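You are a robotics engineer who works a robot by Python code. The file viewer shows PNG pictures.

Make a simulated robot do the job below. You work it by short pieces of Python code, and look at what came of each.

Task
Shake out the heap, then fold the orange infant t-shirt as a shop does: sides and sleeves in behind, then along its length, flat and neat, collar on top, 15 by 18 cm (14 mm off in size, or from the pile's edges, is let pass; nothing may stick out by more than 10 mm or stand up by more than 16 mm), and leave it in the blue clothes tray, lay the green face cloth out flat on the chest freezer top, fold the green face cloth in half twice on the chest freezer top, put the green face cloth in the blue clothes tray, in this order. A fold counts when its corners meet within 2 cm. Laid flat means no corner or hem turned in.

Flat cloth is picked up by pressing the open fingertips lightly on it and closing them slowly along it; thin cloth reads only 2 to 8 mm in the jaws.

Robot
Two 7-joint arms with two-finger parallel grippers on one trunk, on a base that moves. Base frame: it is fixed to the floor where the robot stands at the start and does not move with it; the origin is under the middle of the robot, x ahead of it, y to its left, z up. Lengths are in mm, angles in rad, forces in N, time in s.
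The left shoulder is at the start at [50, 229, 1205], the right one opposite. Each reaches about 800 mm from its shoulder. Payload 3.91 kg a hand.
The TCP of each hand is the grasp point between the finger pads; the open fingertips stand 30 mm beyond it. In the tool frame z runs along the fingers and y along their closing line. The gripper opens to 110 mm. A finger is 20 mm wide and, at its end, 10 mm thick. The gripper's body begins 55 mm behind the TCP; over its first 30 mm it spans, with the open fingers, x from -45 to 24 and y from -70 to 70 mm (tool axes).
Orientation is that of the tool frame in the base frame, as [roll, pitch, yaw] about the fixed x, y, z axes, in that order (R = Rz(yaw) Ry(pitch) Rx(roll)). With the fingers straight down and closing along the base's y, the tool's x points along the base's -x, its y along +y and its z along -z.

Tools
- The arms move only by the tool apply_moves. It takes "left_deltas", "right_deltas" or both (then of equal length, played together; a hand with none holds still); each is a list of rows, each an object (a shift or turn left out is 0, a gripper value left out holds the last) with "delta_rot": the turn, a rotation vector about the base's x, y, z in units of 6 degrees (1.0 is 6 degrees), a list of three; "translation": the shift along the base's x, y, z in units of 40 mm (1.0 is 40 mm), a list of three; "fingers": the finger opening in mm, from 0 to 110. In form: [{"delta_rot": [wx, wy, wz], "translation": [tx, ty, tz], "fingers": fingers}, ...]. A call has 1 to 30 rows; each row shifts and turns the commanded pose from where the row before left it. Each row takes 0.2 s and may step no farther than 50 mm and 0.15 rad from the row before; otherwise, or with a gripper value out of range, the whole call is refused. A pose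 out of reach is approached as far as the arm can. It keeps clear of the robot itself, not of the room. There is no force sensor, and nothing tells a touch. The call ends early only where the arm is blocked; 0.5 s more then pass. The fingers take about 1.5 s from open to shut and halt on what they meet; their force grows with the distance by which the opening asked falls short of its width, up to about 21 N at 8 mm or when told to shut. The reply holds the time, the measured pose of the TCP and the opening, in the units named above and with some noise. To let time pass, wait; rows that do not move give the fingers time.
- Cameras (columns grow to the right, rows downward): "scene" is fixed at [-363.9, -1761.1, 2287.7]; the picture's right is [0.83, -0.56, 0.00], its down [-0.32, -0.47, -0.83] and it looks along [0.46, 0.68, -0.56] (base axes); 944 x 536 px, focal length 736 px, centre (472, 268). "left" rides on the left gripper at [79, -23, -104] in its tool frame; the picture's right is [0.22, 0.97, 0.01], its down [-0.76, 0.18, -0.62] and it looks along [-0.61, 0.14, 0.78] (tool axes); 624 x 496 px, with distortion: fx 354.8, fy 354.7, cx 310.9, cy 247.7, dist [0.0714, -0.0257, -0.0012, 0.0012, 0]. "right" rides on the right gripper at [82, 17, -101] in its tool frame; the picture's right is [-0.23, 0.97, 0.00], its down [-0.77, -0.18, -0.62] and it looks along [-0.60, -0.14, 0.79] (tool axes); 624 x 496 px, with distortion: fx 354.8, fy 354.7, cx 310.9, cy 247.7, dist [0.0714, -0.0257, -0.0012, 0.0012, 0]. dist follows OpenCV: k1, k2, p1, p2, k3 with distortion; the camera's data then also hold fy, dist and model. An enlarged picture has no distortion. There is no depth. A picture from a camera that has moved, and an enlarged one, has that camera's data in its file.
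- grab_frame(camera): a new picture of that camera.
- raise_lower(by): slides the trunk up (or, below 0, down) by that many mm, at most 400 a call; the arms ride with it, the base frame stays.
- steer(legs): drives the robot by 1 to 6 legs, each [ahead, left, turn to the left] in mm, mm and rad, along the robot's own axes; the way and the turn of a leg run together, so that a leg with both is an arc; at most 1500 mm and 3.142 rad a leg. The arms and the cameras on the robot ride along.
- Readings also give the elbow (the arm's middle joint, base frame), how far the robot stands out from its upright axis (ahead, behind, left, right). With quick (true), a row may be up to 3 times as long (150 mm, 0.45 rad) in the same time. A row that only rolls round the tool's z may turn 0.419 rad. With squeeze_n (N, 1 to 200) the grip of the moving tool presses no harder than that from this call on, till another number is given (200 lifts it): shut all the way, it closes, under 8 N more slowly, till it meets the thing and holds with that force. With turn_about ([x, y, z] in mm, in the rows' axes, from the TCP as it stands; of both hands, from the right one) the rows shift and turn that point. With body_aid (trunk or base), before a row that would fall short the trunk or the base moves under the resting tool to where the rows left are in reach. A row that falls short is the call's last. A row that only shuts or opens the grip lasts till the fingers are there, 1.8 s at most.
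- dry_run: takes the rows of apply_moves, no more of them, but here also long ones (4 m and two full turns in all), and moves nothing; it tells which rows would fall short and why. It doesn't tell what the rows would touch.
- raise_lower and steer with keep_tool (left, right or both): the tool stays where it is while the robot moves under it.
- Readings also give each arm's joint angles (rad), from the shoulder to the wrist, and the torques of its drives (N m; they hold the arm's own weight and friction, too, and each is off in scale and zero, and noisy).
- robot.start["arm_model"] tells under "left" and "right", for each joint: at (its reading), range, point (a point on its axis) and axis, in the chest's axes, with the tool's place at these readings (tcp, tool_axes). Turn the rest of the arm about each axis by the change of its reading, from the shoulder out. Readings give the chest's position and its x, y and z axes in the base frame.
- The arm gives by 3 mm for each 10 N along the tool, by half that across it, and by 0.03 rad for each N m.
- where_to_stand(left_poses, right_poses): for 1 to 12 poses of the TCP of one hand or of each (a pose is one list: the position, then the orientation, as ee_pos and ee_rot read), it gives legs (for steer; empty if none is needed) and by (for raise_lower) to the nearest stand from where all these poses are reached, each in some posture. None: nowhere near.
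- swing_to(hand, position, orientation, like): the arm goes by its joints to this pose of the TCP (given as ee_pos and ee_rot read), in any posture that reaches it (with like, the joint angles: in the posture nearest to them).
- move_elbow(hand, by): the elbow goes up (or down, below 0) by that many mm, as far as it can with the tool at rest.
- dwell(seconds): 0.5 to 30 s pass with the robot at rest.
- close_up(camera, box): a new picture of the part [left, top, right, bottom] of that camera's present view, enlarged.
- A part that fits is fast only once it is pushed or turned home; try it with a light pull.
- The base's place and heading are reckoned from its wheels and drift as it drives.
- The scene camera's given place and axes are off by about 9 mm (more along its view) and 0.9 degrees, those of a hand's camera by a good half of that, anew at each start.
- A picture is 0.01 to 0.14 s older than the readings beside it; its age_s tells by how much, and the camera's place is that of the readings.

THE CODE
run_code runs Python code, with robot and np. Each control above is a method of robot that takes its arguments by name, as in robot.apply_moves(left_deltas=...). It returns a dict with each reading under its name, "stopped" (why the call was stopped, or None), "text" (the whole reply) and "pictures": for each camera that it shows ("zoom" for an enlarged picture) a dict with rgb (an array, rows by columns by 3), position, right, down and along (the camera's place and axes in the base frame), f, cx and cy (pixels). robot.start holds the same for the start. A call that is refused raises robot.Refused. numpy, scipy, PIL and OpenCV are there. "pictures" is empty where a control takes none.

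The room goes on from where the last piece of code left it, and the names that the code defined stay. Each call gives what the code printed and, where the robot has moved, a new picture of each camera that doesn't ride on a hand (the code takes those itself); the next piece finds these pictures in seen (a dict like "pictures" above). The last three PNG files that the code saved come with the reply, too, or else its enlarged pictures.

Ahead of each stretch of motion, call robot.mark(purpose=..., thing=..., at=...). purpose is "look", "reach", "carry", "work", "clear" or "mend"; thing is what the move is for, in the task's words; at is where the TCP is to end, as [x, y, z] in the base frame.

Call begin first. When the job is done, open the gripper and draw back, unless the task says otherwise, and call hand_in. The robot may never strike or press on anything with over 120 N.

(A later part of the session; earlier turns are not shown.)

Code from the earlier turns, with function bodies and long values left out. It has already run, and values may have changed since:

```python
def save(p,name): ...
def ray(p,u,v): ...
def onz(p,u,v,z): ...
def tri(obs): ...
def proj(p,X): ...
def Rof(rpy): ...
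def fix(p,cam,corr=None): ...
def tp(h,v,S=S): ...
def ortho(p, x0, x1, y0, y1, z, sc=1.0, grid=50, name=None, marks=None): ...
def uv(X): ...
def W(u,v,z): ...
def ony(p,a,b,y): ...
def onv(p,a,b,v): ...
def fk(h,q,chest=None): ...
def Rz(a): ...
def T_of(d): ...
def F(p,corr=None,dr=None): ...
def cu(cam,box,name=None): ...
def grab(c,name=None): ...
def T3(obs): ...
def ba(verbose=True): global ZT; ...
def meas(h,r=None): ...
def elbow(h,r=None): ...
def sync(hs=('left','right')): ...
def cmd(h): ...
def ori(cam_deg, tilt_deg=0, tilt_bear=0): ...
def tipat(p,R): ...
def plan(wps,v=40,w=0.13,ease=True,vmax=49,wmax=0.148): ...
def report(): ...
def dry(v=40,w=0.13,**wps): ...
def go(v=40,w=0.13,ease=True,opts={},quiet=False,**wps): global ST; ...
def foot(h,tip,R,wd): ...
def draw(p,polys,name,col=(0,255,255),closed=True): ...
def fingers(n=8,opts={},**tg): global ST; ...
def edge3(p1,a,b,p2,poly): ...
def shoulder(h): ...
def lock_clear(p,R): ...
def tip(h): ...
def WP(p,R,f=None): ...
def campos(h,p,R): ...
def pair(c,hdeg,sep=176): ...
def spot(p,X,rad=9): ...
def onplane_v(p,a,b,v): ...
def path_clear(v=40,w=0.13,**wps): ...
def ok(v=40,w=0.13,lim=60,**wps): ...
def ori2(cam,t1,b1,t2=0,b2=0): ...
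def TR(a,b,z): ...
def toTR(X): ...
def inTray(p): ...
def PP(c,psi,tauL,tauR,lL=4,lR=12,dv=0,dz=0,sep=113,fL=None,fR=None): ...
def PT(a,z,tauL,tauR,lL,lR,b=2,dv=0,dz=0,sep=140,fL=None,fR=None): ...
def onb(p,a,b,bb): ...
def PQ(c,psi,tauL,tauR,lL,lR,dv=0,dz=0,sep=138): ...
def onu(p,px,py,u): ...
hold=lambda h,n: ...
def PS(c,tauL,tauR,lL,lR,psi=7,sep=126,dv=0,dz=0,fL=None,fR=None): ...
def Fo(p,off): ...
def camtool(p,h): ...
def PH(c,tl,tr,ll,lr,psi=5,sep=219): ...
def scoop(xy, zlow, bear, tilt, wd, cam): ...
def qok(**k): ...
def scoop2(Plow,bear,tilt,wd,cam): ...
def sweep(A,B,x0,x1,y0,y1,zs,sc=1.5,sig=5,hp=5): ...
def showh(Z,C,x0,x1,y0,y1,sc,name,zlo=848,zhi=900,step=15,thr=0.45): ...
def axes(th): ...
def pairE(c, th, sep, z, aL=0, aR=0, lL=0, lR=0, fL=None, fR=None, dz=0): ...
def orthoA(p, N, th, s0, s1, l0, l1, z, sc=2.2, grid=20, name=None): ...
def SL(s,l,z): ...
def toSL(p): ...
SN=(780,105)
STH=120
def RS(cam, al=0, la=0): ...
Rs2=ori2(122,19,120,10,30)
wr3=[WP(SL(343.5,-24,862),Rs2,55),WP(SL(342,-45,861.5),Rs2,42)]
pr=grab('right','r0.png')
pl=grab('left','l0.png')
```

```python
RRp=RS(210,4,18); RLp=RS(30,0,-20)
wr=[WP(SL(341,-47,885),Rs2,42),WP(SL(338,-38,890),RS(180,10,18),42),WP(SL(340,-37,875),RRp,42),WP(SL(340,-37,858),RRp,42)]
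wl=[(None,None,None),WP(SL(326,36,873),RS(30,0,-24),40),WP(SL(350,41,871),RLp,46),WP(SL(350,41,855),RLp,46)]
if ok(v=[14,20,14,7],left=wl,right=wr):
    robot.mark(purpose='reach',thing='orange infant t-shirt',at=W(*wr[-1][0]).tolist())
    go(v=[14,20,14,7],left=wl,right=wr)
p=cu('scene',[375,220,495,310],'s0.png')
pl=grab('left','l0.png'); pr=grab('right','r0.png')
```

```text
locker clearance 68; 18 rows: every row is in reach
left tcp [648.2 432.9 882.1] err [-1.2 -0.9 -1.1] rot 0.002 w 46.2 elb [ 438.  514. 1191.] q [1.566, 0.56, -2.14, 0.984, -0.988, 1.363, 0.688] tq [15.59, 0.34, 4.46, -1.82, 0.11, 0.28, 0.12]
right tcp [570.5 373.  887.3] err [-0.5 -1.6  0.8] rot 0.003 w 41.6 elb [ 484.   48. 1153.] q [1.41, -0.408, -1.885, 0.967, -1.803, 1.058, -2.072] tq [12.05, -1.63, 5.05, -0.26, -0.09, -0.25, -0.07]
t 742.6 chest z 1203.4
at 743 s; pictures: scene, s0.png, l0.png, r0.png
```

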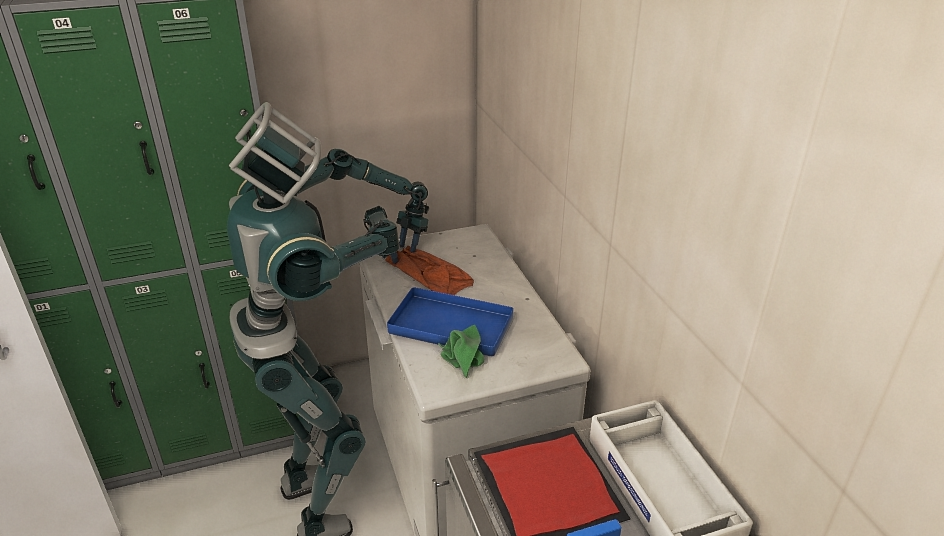

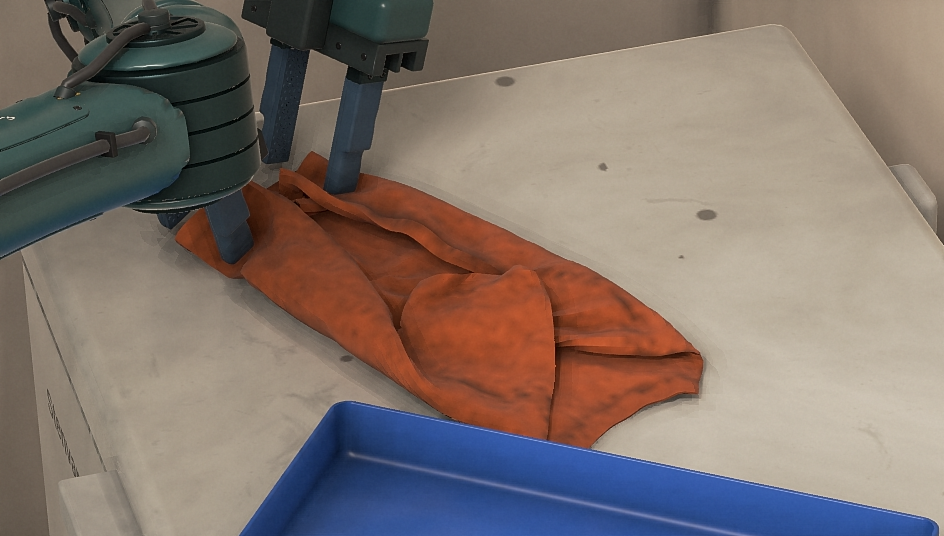

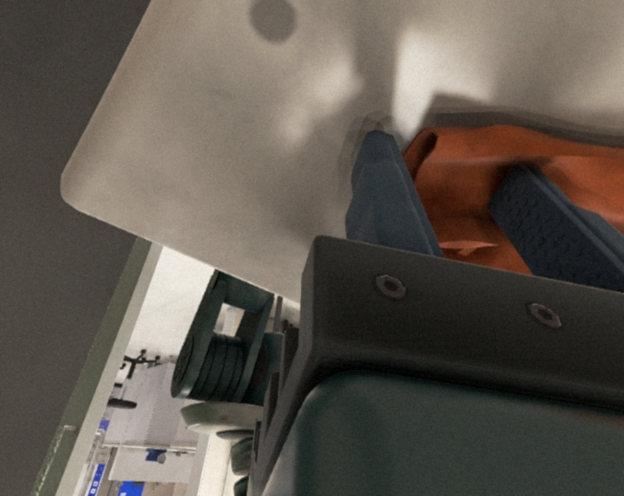

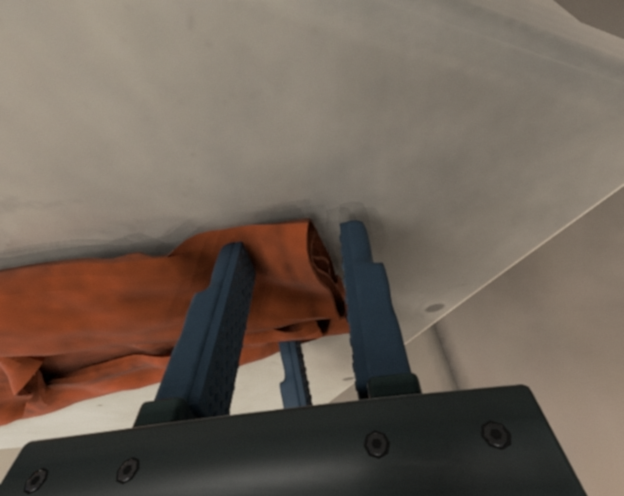

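```python
wr=[WP(SL(340,-37,856),RRp,42),WP(SL(327,-37,854.5),RRp,0)]
wl=[WP(SL(350,41,853),RLp,46),WP(SL(336,41,852.8),RLp,0)]
robot.mark(purpose='reach',thing='orange infant t-shirt',at=W(*wr[-1][0]).tolist())
go(v=[3,1.8],left=wl,right=wr,ease=False)
robot.dwell(seconds=0.5); 
p=cu('scene',[375,220,495,310],'s0.png')
pl=grab('left','l0.png'); pr=grab('right','r0.png')
```

```text
left tcp [655.4 420.9 880.8] err [-1.  -0.7 -0.2] rot 0.003 w 3.5 elb [ 444.  503. 1188.] q [1.553, 0.522, -2.131, 0.951, -0.984, 1.365, 0.698] tq [15.85, -0.08, 4.4, -1.91, 0.13, 0.31, 0.16]
right tcp [576.4 362.  885.4] err [-1.1 -1.3  2.4] rot 0.007 w 5.7 elb [ 490.   38. 1154.] q [1.417, -0.372, -1.892, 1.007, -1.812, 1.049, -2.063] tq [11.27, -0.33, 4.42, -0.35, -0.05, 0.03, -0.1]
t 754.5 chest z 1203.3
at 755 s; pictures: scene, s0.png, l0.png, r0.png
```

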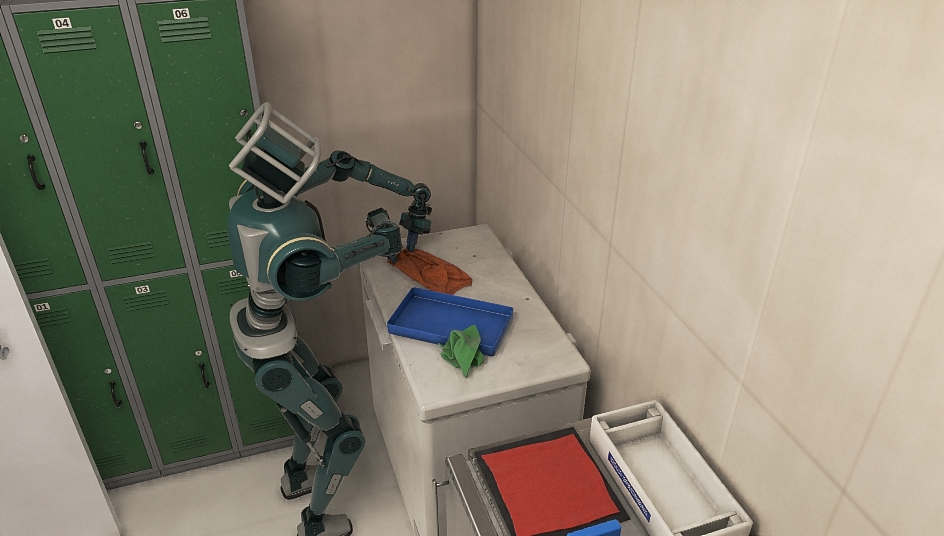

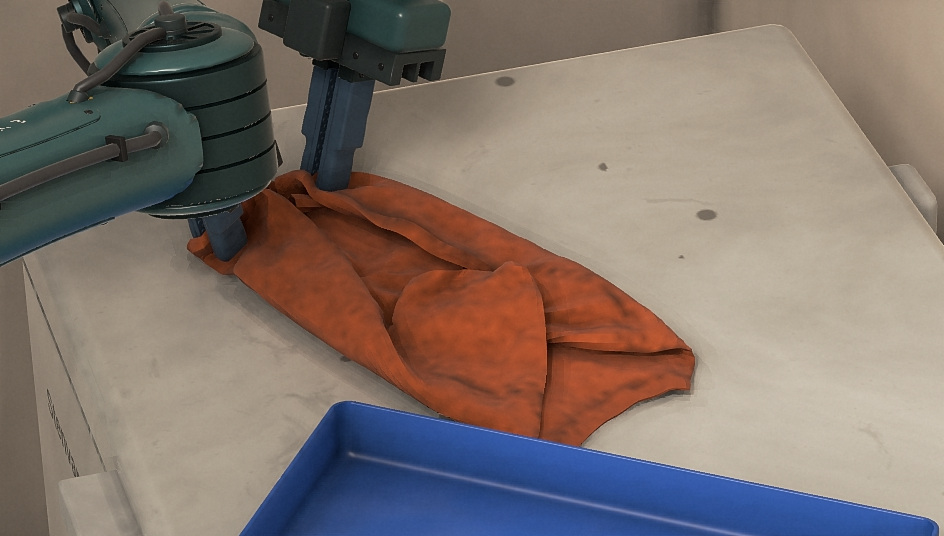

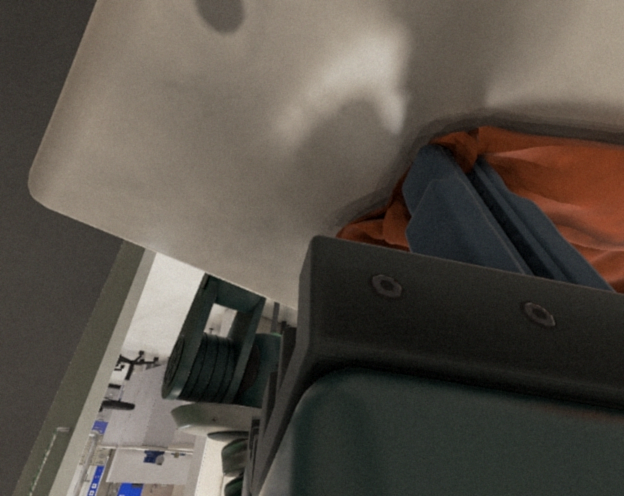

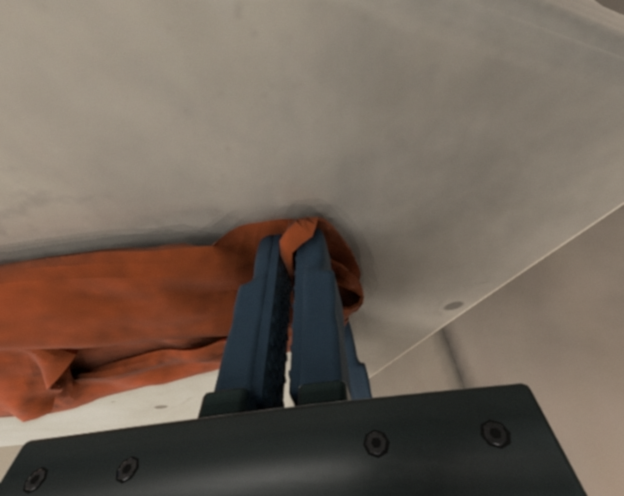

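```python
orthoA(F(p),SN,STH,-20,400,-130,120,853,2.6,name='o1.png')
def HE(s,z,aL=0,aR=0,lL=20,lR=18,latL=41,latR=-37,fL=None,fR=None,dsR=-9):
    return WP(SL(s,latL,z),RS(30,aL,-lL),fL),WP(SL(s+dsR,latR,z+2),RS(210,aR,lR),fR)
path=[HE(332,880,0,6),HE(305,930,0,6,latL=40),HE(260,968,0,4,latL=38,latR=-39),HE(205,975,0,0,lL=16,lR=16,latL=37,latR=-41),HE(150,955,0,0,lL=12,lR=16,latL=37,latR=-42),HE(110,915,0,0,lL=10,lR=18,latL=37,latR=-43),HE(92,880,0,0,lL=8,lR=20,latL=37,latR=-43)]
print(ok(v=22,left=[a for a,b in path],right=[b for a,b in path]))
```

```text
locker clearance 72; 18 rows: left hand would fall short: row 15, 16, 17 (row 15: the arm is stretched; short by 9.0 mm and 0.0 rad; no clear posture reaches the last pose from here; it does with the base 100.0 mm ahead and 0.0 to the left; it does with the tool turned by [0.14, -0.506, 0.0] rad about the base axes; with body_aid the robot looks for a place from which the rows are in reach)
False
at 755 s; pictures: scene, o1.png
```

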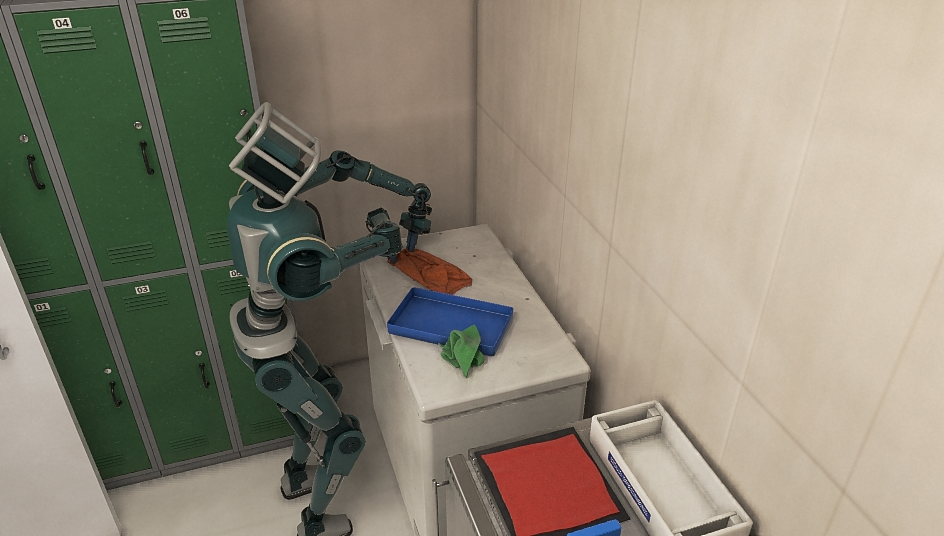

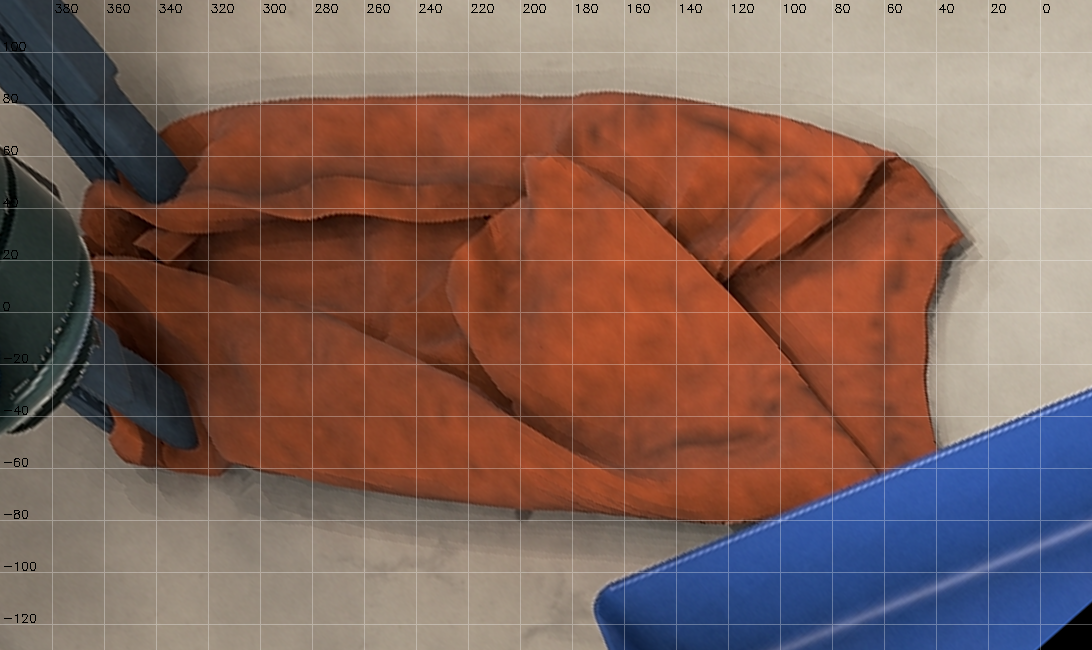

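```python
path=[HE(333,880,0,6),HE(308,928,0,6,latL=40),HE(262,962,0,6,lL=17,latL=38,latR=-39),HE(205,972,0,8,lL=11,lR=18,latL=36,latR=-41),HE(150,953,-2,12,lL=4,lR=22,latL=34,latR=-43),HE(112,917,-4,16,lL=-3,lR=25,latL=33,latR=-45),HE(90,880,-5,18,lL=-6,lR=26,latL=33,latR=-45)]
L=[a for a,b in path]; Rr_=[b for a,b in path]
if ok(v=20,left=L,right=Rr_):
    robot.mark(purpose='work',thing='orange infant t-shirt',at=W(*Rr_[-1][0]).tolist())
    go(v=18,left=L[:4],right=Rr_[:4])
p=cu('scene',[375,220,495,310],'s0.png')
pl=grab('left','l0.png'); pr=grab('right','r0.png')
```

```text
locker clearance 72; 19 rows: every row is in reach
left tcp [ 713.1  302.9 1000.8] err [-0.5 -0.5 -0.6] rot 0.004 w 3.5 elb [ 473.  434. 1253.] q [1.77, 0.276, -2.096, 0.935, -0.969, 1.431, 0.951] tq [16.38, -0.25, 4.7, -2.97, 0.13, 0.08, 0.04]
right tcp [ 640.7  244.5 1002. ] err [ 0.1 -1.6 -0.2] rot 0.009 w 5.5 elb [ 536.  -97. 1219.] q [1.632, 0.089, -1.717, 1.41, -1.655, 1.143, -2.206] tq [14.01, 0.1, 7.19, -0.87, -0.09, -0.44, -0.11]
t 758.0 chest z 1202.8
at 758 s; pictures: scene, s0.png, l0.png, r0.png
```

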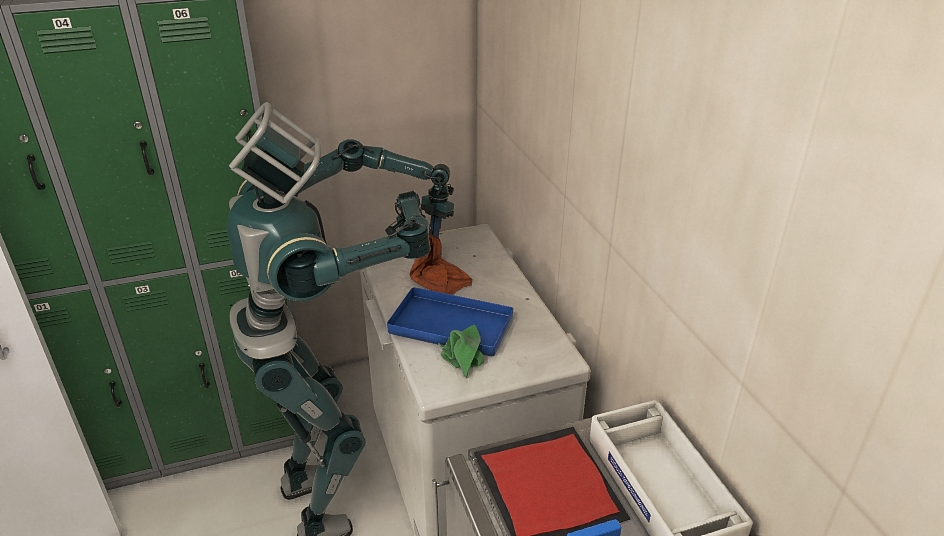

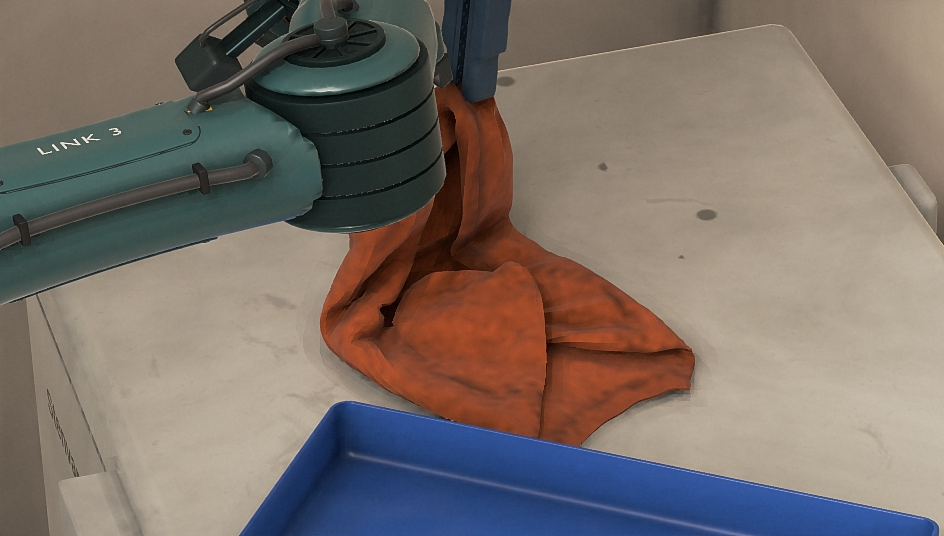

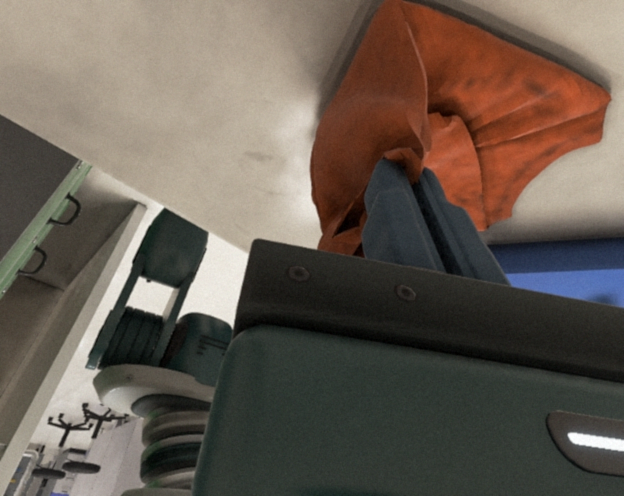

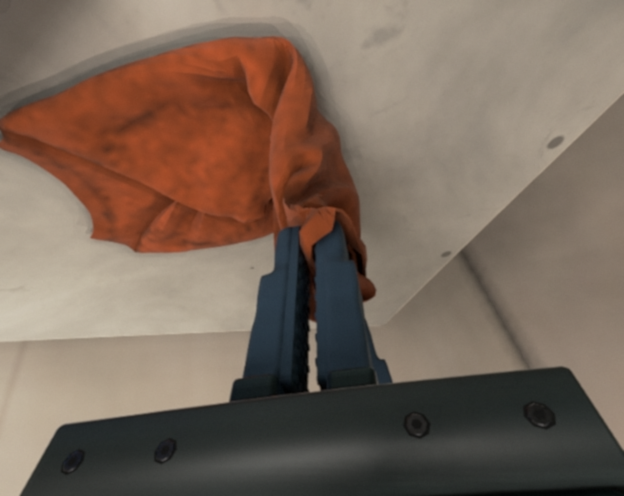

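```python
orthoA(F(pl),SN,STH,0,280,-120,120,854,2.6,name='o1.png')
orthoA(F(pr),SN,STH,0,280,-120,120,854,2.6,name='o2.png')
```

```text
at 758 s; pictures: o1.png, o2.png
```

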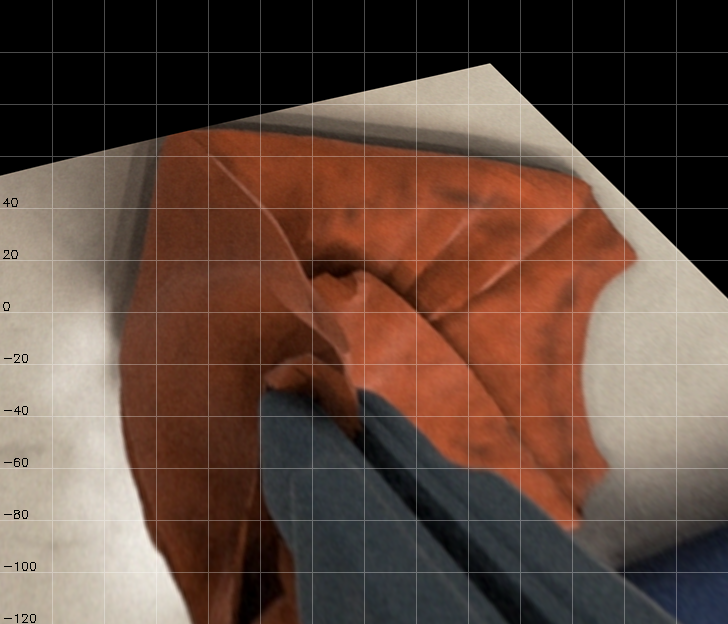

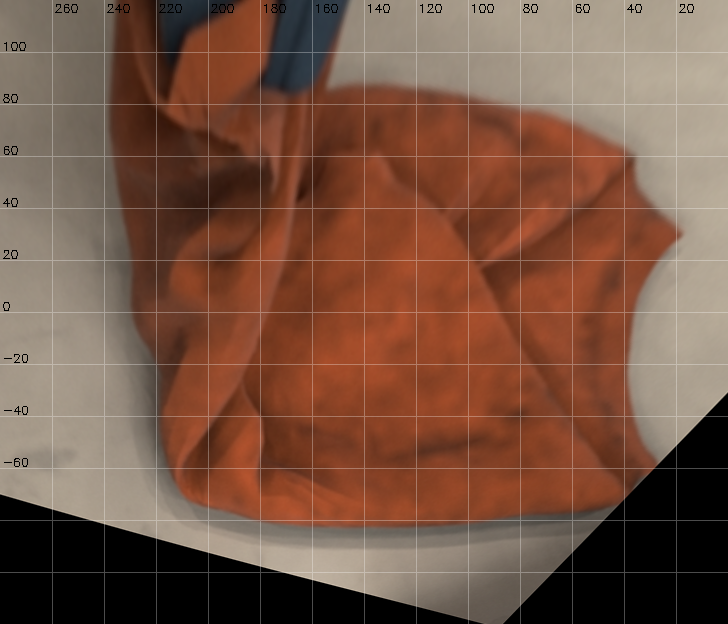

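```python
path=[HE(155,955,-2,12,lL=4,lR=22,latL=33,latR=-48),HE(120,920,-4,16,lL=-3,lR=25,latL=31,latR=-52,dsR=-8),HE(104,888,-5,18,lL=-6,lR=26,latL=30,latR=-53,dsR=-7)]
L=[a for a,b in path]; Rr_=[b for a,b in path]
if ok(v=16,left=L,right=Rr_):
    go(v=16,left=L,right=Rr_)
p=cu('scene',[375,220,495,310],'s0.png')
pl=grab('left','l0.png'); pr=grab('right','r0.png')
```

```text
locker clearance 95; 10 rows: every row is in reach
left tcp [749.4 210.5 916.9] err [-0.6 -0.2 -0.8] rot 0.008 w 3.5 elb [ 491.  367. 1217.] q [1.655, 0.054, -2.18, 0.925, -1.189, 1.04, 1.213] tq [16.85, 0.24, 4.32, -3.13, -0.14, -0.12, 0.09]
right tcp [679.  147.7 916.5] err [ 0.1 -0.6  1. ] rot 0.009 w 5.5 elb [ 520. -208. 1156.] q [1.419, 0.449, -1.754, 1.552, -1.791, 0.778, -2.388] tq [14.37, -0.19, 7.38, 0.36, 0.06, -0.56, -0.13]
t 761.2 chest z 1202.8
at 761 s; pictures: scene, s0.png, l0.png, r0.png
```

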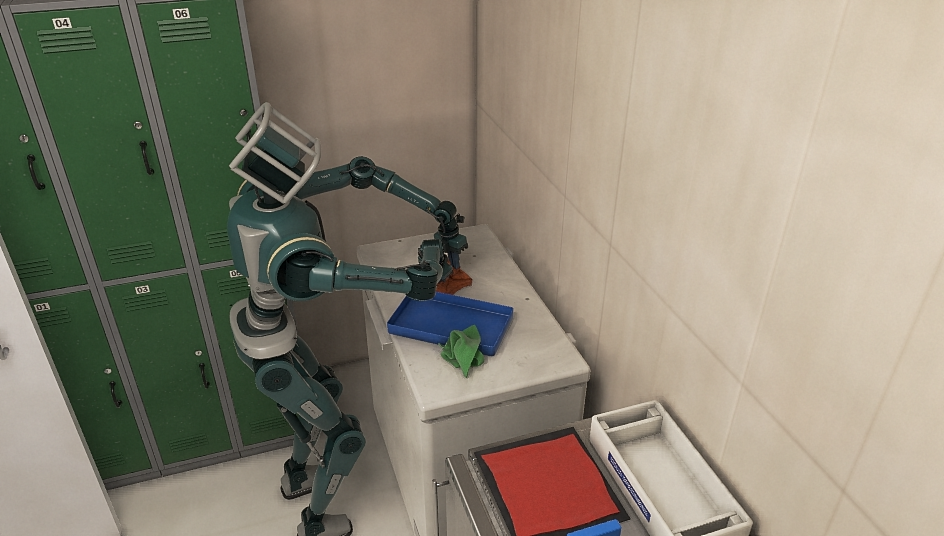

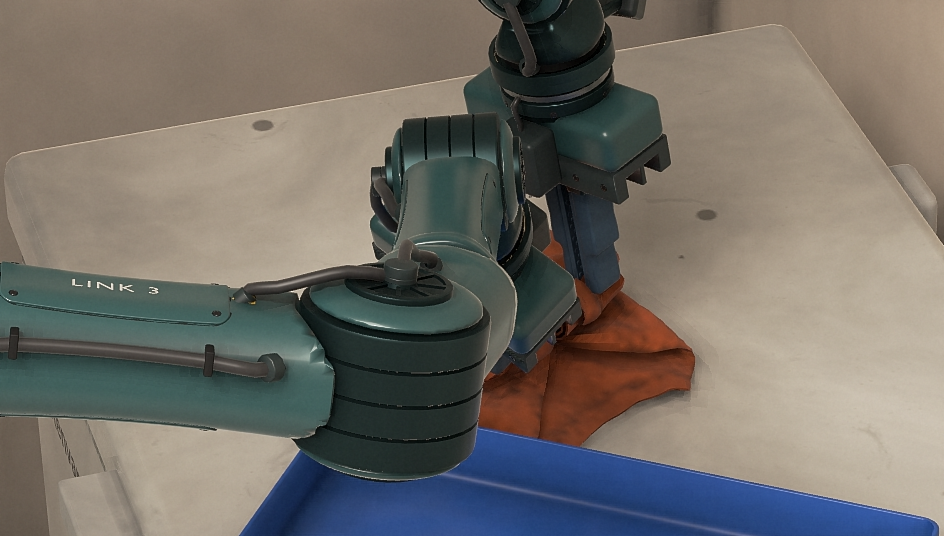

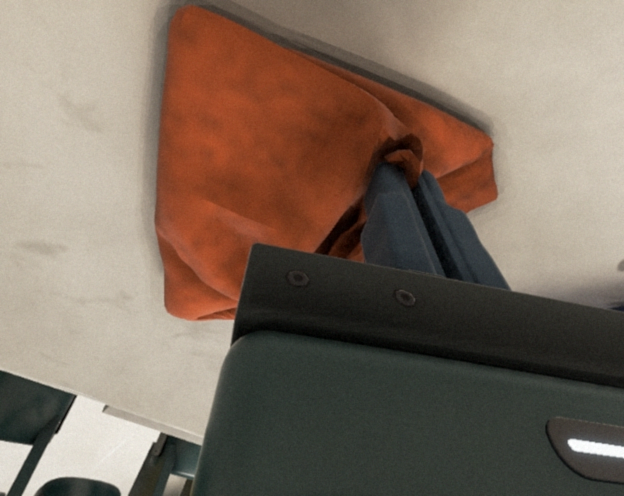

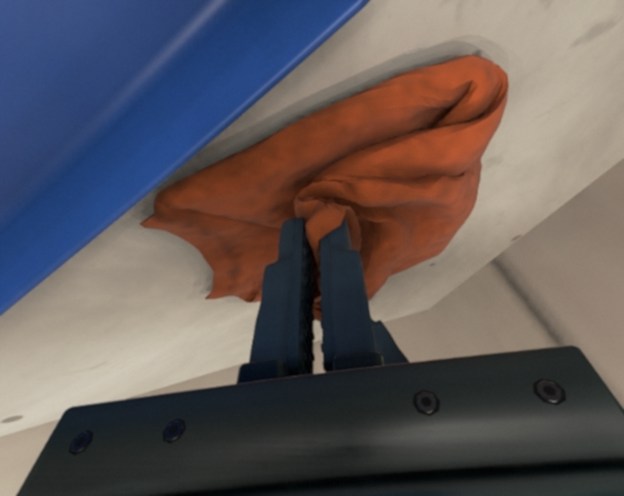

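```python
orthoA(F(pl),SN,STH,0,280,-120,120,860,2.6,name='o1.png')
orthoA(F(pr),SN,STH,0,280,-120,120,860,2.6,name='o2.png')
z1=cu('right',[130,30,530,348],'z1.png')
print(toSL(F(pl)['position']),F(pl)['position'][2],toSL(F(pr)['position']),F(pr)['position'][2])
```

```text
[167.98704184  80.96950695] 1027.6891665355731 [  81.93952106 -189.22398528] 966.4592370376868
at 761 s; pictures: o1.png, o2.png, z1.png
```

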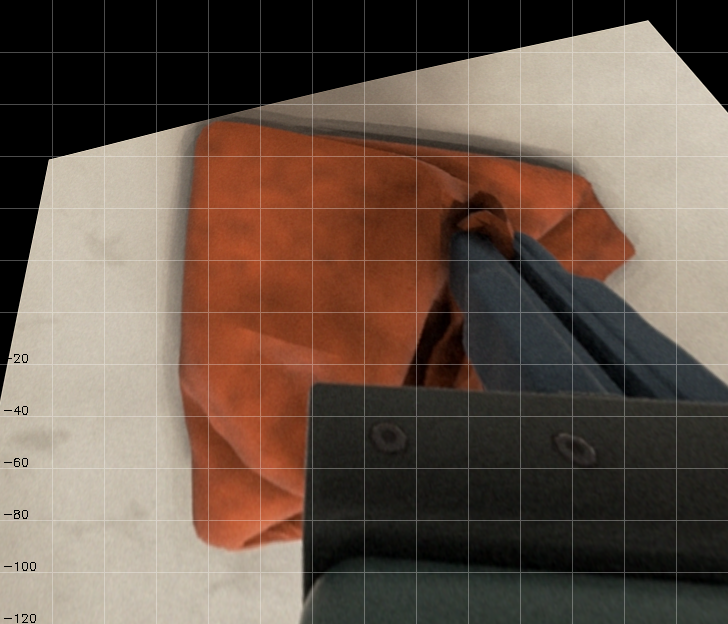

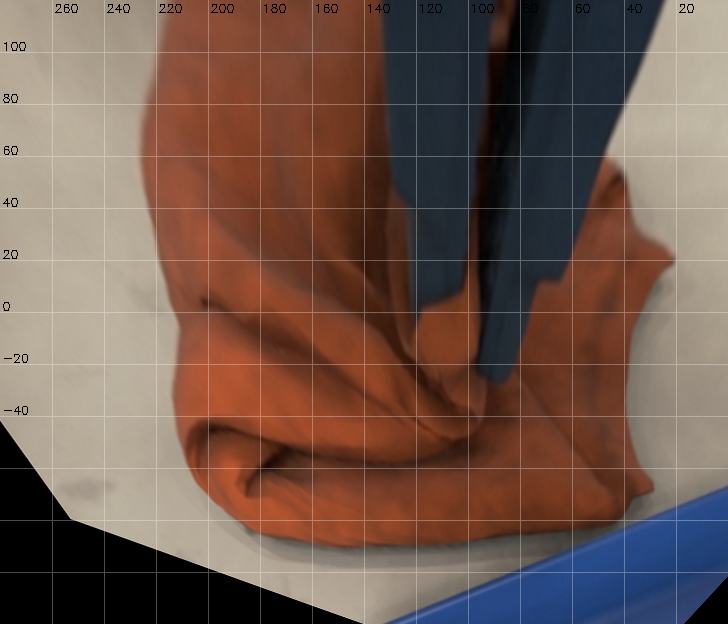

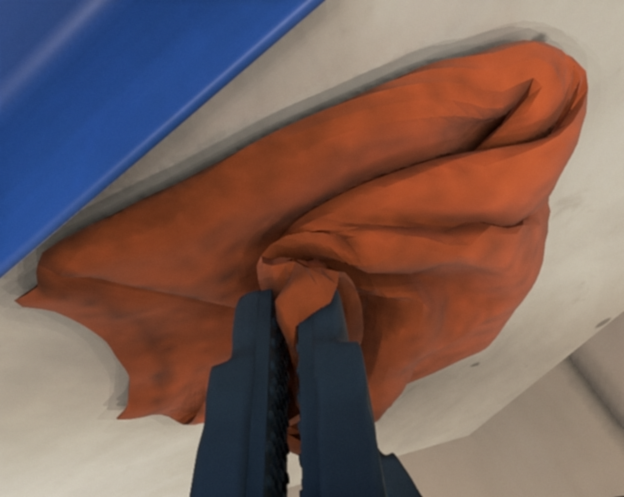

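```python
path=[HE(110,882,-5,18,lL=-6,lR=24,latL=33,latR=-59,dsR=-5),HE(114,872,-3,20,lL=-4,lR=22,latL=34,latR=-62,dsR=-4)]
L=[a for a,b in path]; Rr_=[b for a,b in path]
if ok(v=5,left=L,right=Rr_):
    go(v=5,left=L,right=Rr_)
pl=grab('left','l0.png'); pr=grab('right','r0.png')
orthoA(F(pl),SN,STH,0,280,-120,120,860,2.6,name='o1.png')
```

```text
locker clearance 105; 6 rows: every row is in reach
left tcp [749.2 220.5 901.4] err [-0.6 -0.5 -0.5] rot 0.003 w 3.5 elb [ 492.  363. 1202.] q [1.604, 0.042, -2.171, 0.838, -1.166, 1.087, 1.141] tq [17.28, 0.96, 3.57, -2.61, -0.26, -0.13, 0.09]
right tcp [666.7 153.7 900.7] err [-0.1 -1.4  0.6] rot 0.007 w 5.3 elb [ 520. -201. 1146.] q [1.386, 0.424, -1.747, 1.515, -1.709, 0.796, -2.449] tq [14.18, -0.47, 6.97, 1.11, 0.08, -0.53, -0.08]
t 763.0 chest z 1202.8
at 763 s; pictures: scene, l0.png, r0.png, o1.png
```

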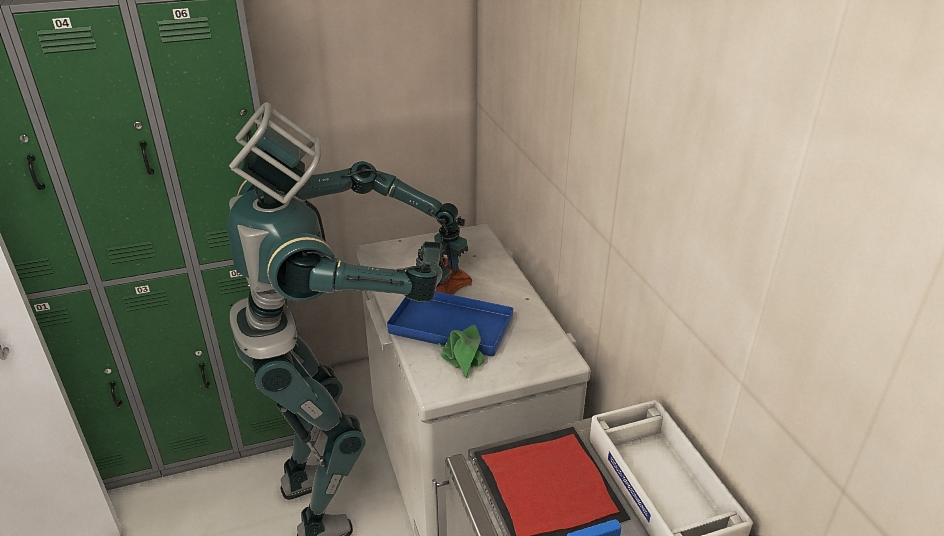

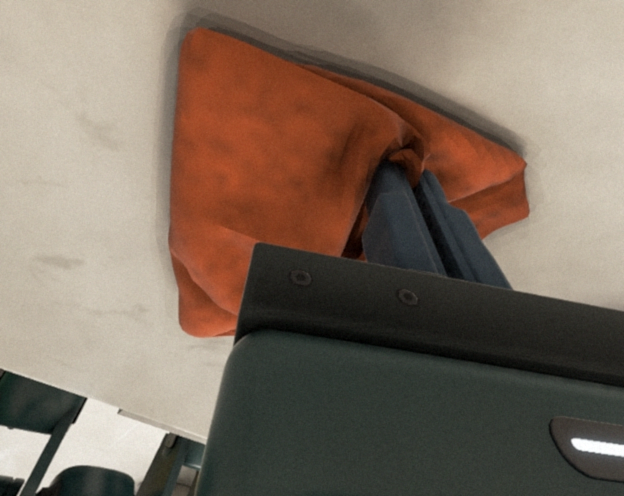

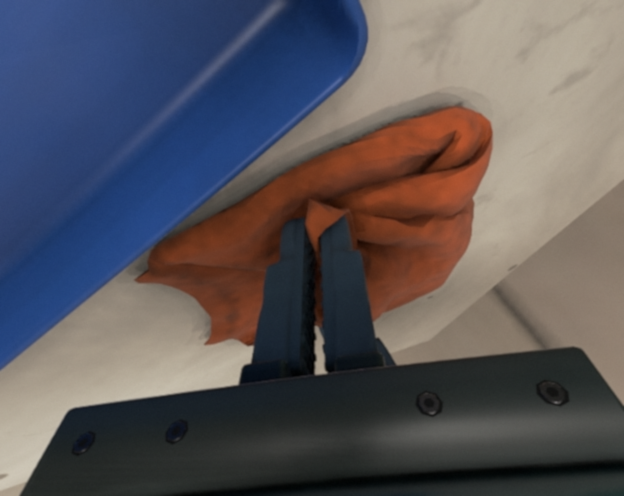

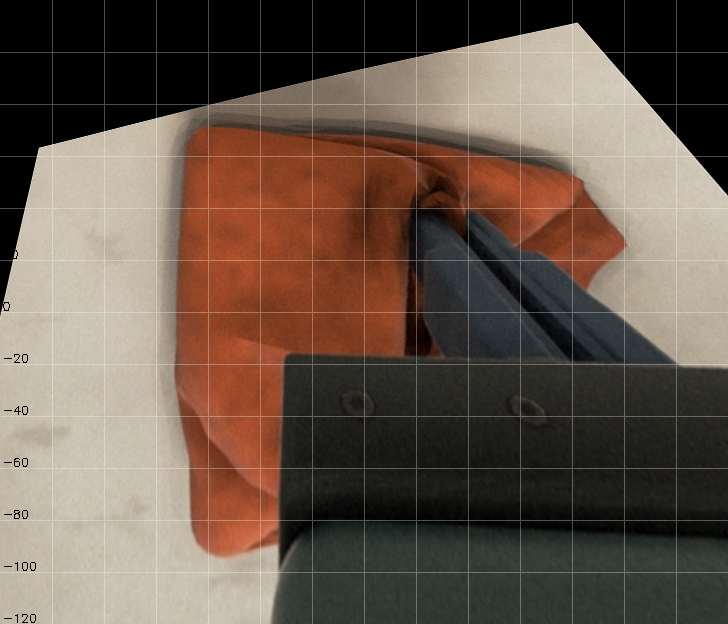

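```python
path=[HE(97,873,-3,20,lL=-5,lR=22,latL=34,latR=-62,dsR=-4,fL=38,fR=38),HE(86,882,-5,20,lL=-7,lR=22,latL=34,latR=-62,dsR=-4,fL=38,fR=38),HE(92,925,-5,16,lL=-5,lR=20,latL=36,latR=-62,dsR=-4,fL=38,fR=38)]
L=[a for a,b in path]; Rr_=[b for a,b in path]
if ok(v=[4,7,18],left=L,right=Rr_):
    robot.mark(purpose='clear',thing='orange infant t-shirt',at=W(*Rr_[-1][0]).tolist())
    go(v=[4,7,18],left=L,right=Rr_)
pl=grab('left','l0.png'); pr=grab('right','r0.png')
orthoA(F(pl),SN,STH,0,280,-120,120,860,2.6,name='o1.png')
```

```text
locker clearance 107; 10 rows: every row is in reach
left tcp [761.5 203.1 954.4] err [-0.1 -0.5 -0.4] rot 0.009 w 38.5 elb [ 491.  355. 1230.] q [1.698, 0.014, -2.162, 0.833, -1.11, 1.127, 1.136] tq [16.62, 0.47, 4.27, -3.68, -0.1, -0.03, 0.08]
right tcp [676.6 136.3 954.9] err [-1.  -1.8  0.8] rot 0.004 w 38.3 elb [ 522. -209. 1179.] q [1.503, 0.454, -1.716, 1.555, -1.641, 0.949, -2.45] tq [14.15, 0.64, 7.48, 0.04, 0.13, -0.63, -0.16]
t 765.4 chest z 1202.0
at 766 s; pictures: scene, l0.png, r0.png, o1.png
```

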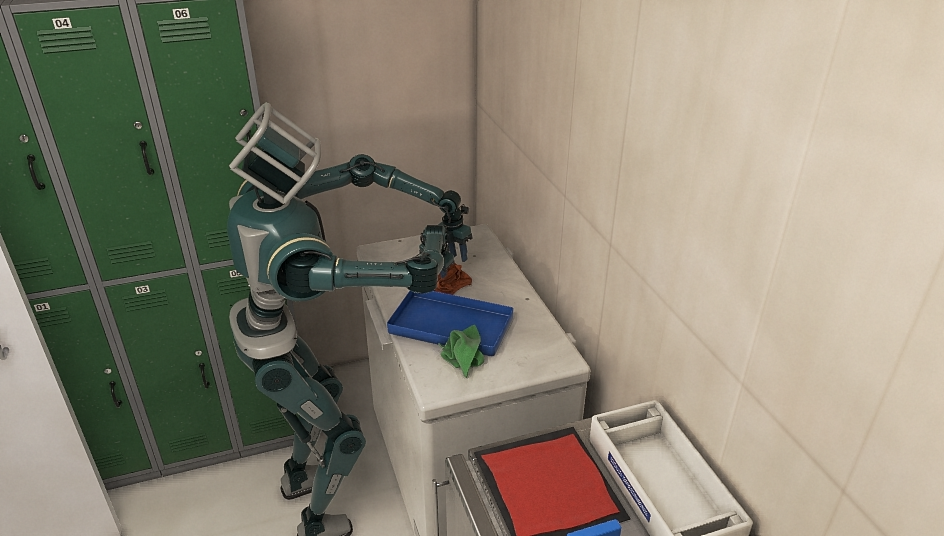

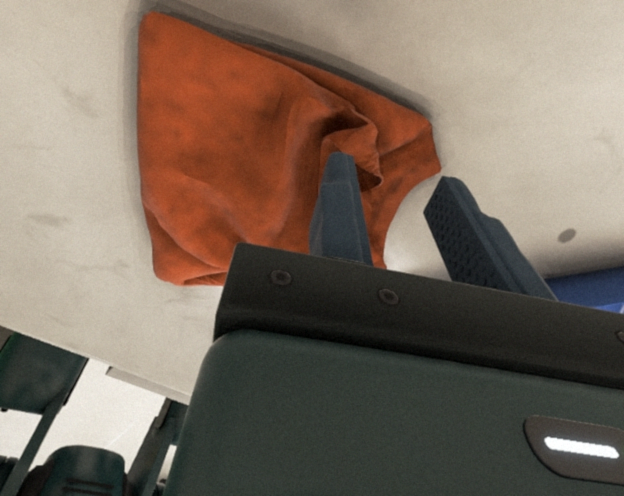

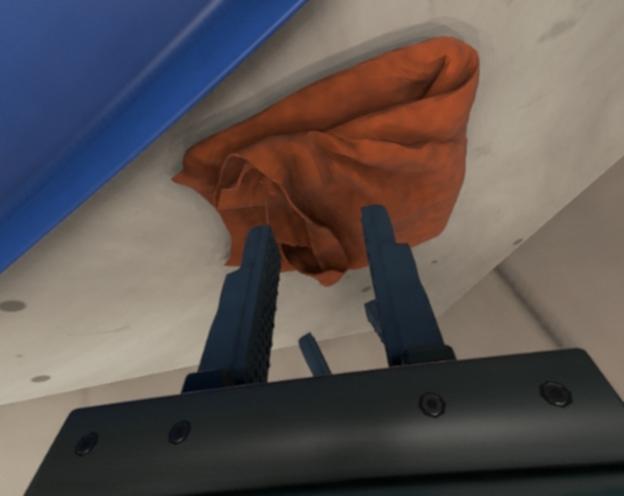

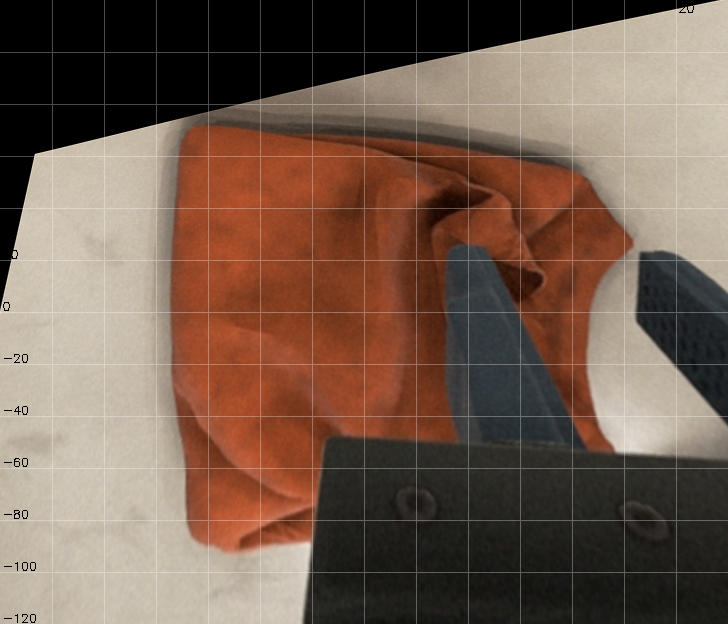

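```python
z1=cu('right',[160,30,500,300],'z1.png'); z2=cu('left',[120,0,470,290],'z2.png'); z3=cu('scene',[425,250,485,300],'z3.png')
```

```text
at 766 s; pictures: z1.png, z2.png, z3.png
```

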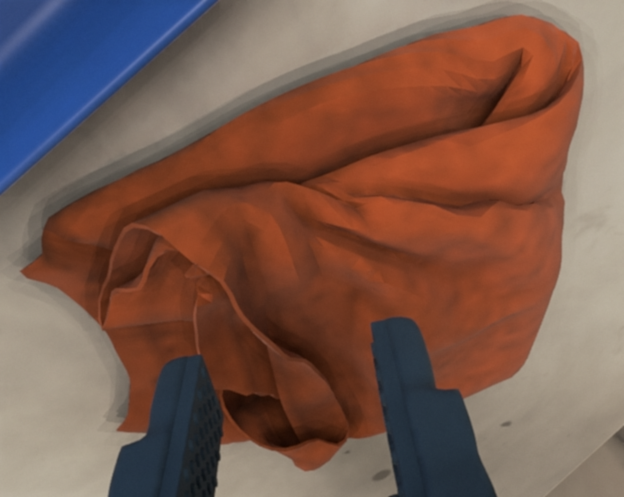

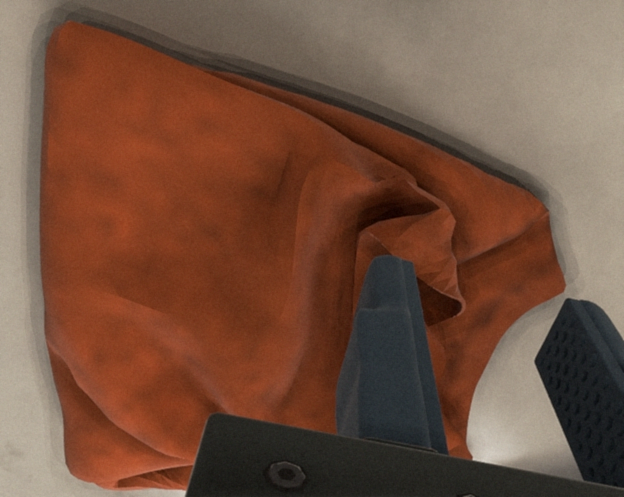

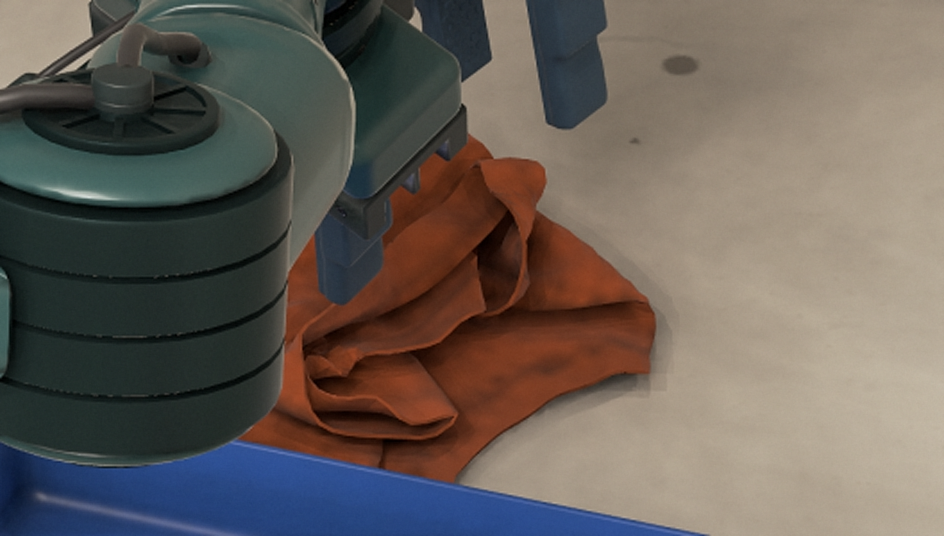

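```python
def T3o(obs):
    return tri([((Fo(p,OFFR2) if tag=='r' else F(p)),a,b) for tag,p,a,b in obs])
OFFR2=np.array([12.,-4,0])
def sl3(P): return np.r_[toSL(P),P[2]].round(0)
for name,obs in dict(
  farcorner=[('s',z3,541,165),('r',z1,308,470),('l',z2,443,205)],
  peak=[('s',z3,482,165),('r',z1,345,438),('l',z2,368,230)],
  looptip=[('s',z3,505,312),('r',z1,226,392),('l',z2,463,305)],
  nearflap=[('s',z3,457,420),('r',z1,103,325)],
  nearfold=[('s',z3,308,412),('r',z1,128,228)],
  fartab=[('s',z3,650,374),('r',z1,119,430),('l',z2,565,287)],
  neartab=[('s',z3,450,490),('r',z1,22,270)]).items():
    P,e=T3o(obs); print(name,sl3(P),e)
orthoA(F(z3),SN,STH,0,200,-120,120,865,3,name='o1.png')
orthoA(Fo(z1,OFFR2),SN,STH,0,240,-120,120,865,3,name='o2.png')
```

```text
farcorner [ 98.  53. 891.] [2.3, 1.6, 1.2]
peak [116.  43. 888.] [3.3, 1.6, 2.2]
looptip [ 76.  14. 865.] [0.9, 2.7, 3.1]
nearflap [ 50. -40. 862.] [2.6, 2.6]
nearfold [ 71. -85. 879.] [3.2, 3.2]
fartab [ 31.  27. 854.] [3.7, 1.3, 2.8]
neartab [ 35. -62. 852.] [4.5, 4.5]
at 766 s; pictures: o1.png, o2.png
```

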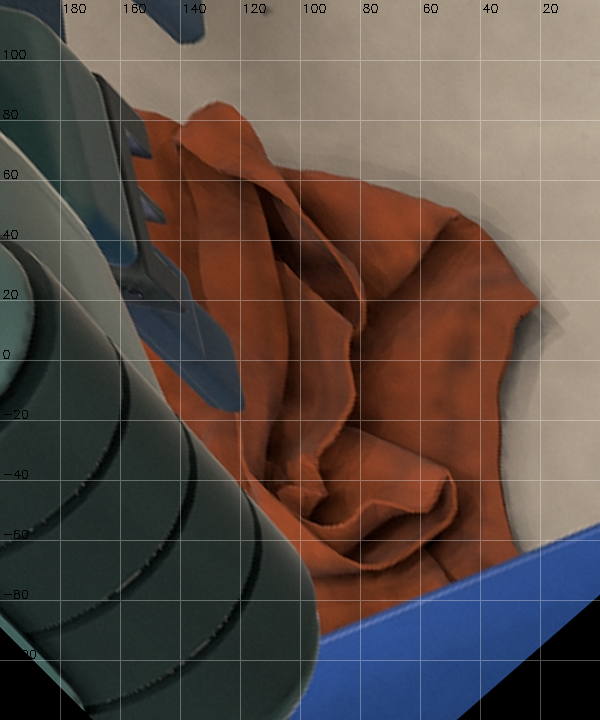

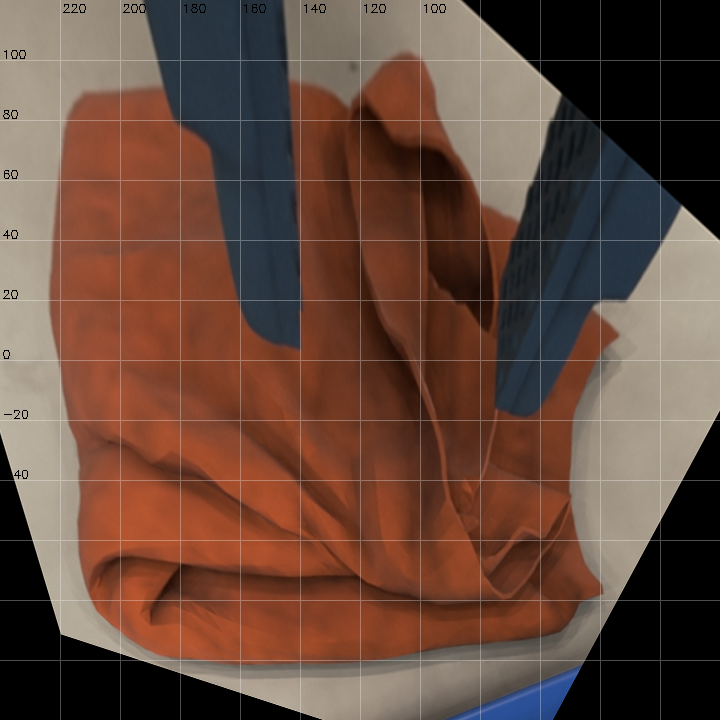

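```python
RLs=RS(30,0,2); RRs=RS(210,2,24)
L=[WP(SL(146,40,915),RLs,0),WP(SL(147,40,885),RLs,0),WP(SL(147,40,867),RLs,0),WP(SL(109,40,865),RLs,76)]
Rr_=[WP(SL(135,-30,920),RRs,0),WP(SL(137,-30,892),RRs,0),WP(SL(137,-30,874),RRs,0),WP(SL(102,-30,870),RRs,70)]
if ok(v=[14,12,7,4],left=L,right=Rr_):
    robot.mark(purpose='work',thing='orange infant t-shirt',at=W(*L[-1][0]).tolist())
    go(v=[14,12,7],left=L[:3],right=Rr_[:3])
pl=grab('left','l0.png'); pr=grab('right','r0.png')
```

```text
locker clearance 102; 21 rows: every row is in reach
left tcp [739.6 251.4 896.3] err [-0.6 -0.4 -0.7] rot 0.003 w 0.0 elb [ 490.  379. 1203.] q [1.613, 0.091, -2.201, 0.862, -1.136, 1.124, 1.094] tq [16.27, -0.33, 4.03, -3.26, -0.19, -0.06, 0.07]
right tcp [675.6 200.5 902.4] err [ 0.1 -1.2  1. ] rot 0.004 w 0.0 elb [ 535. -118. 1169.] q [1.484, 0.155, -1.862, 1.41, -1.96, 0.976, -2.14] tq [14.08, -0.39, 6.75, -0.08, -0.29, -0.44, -0.07]
t 768.3 chest z 1202.0
at 769 s; pictures: scene, l0.png, r0.png
```

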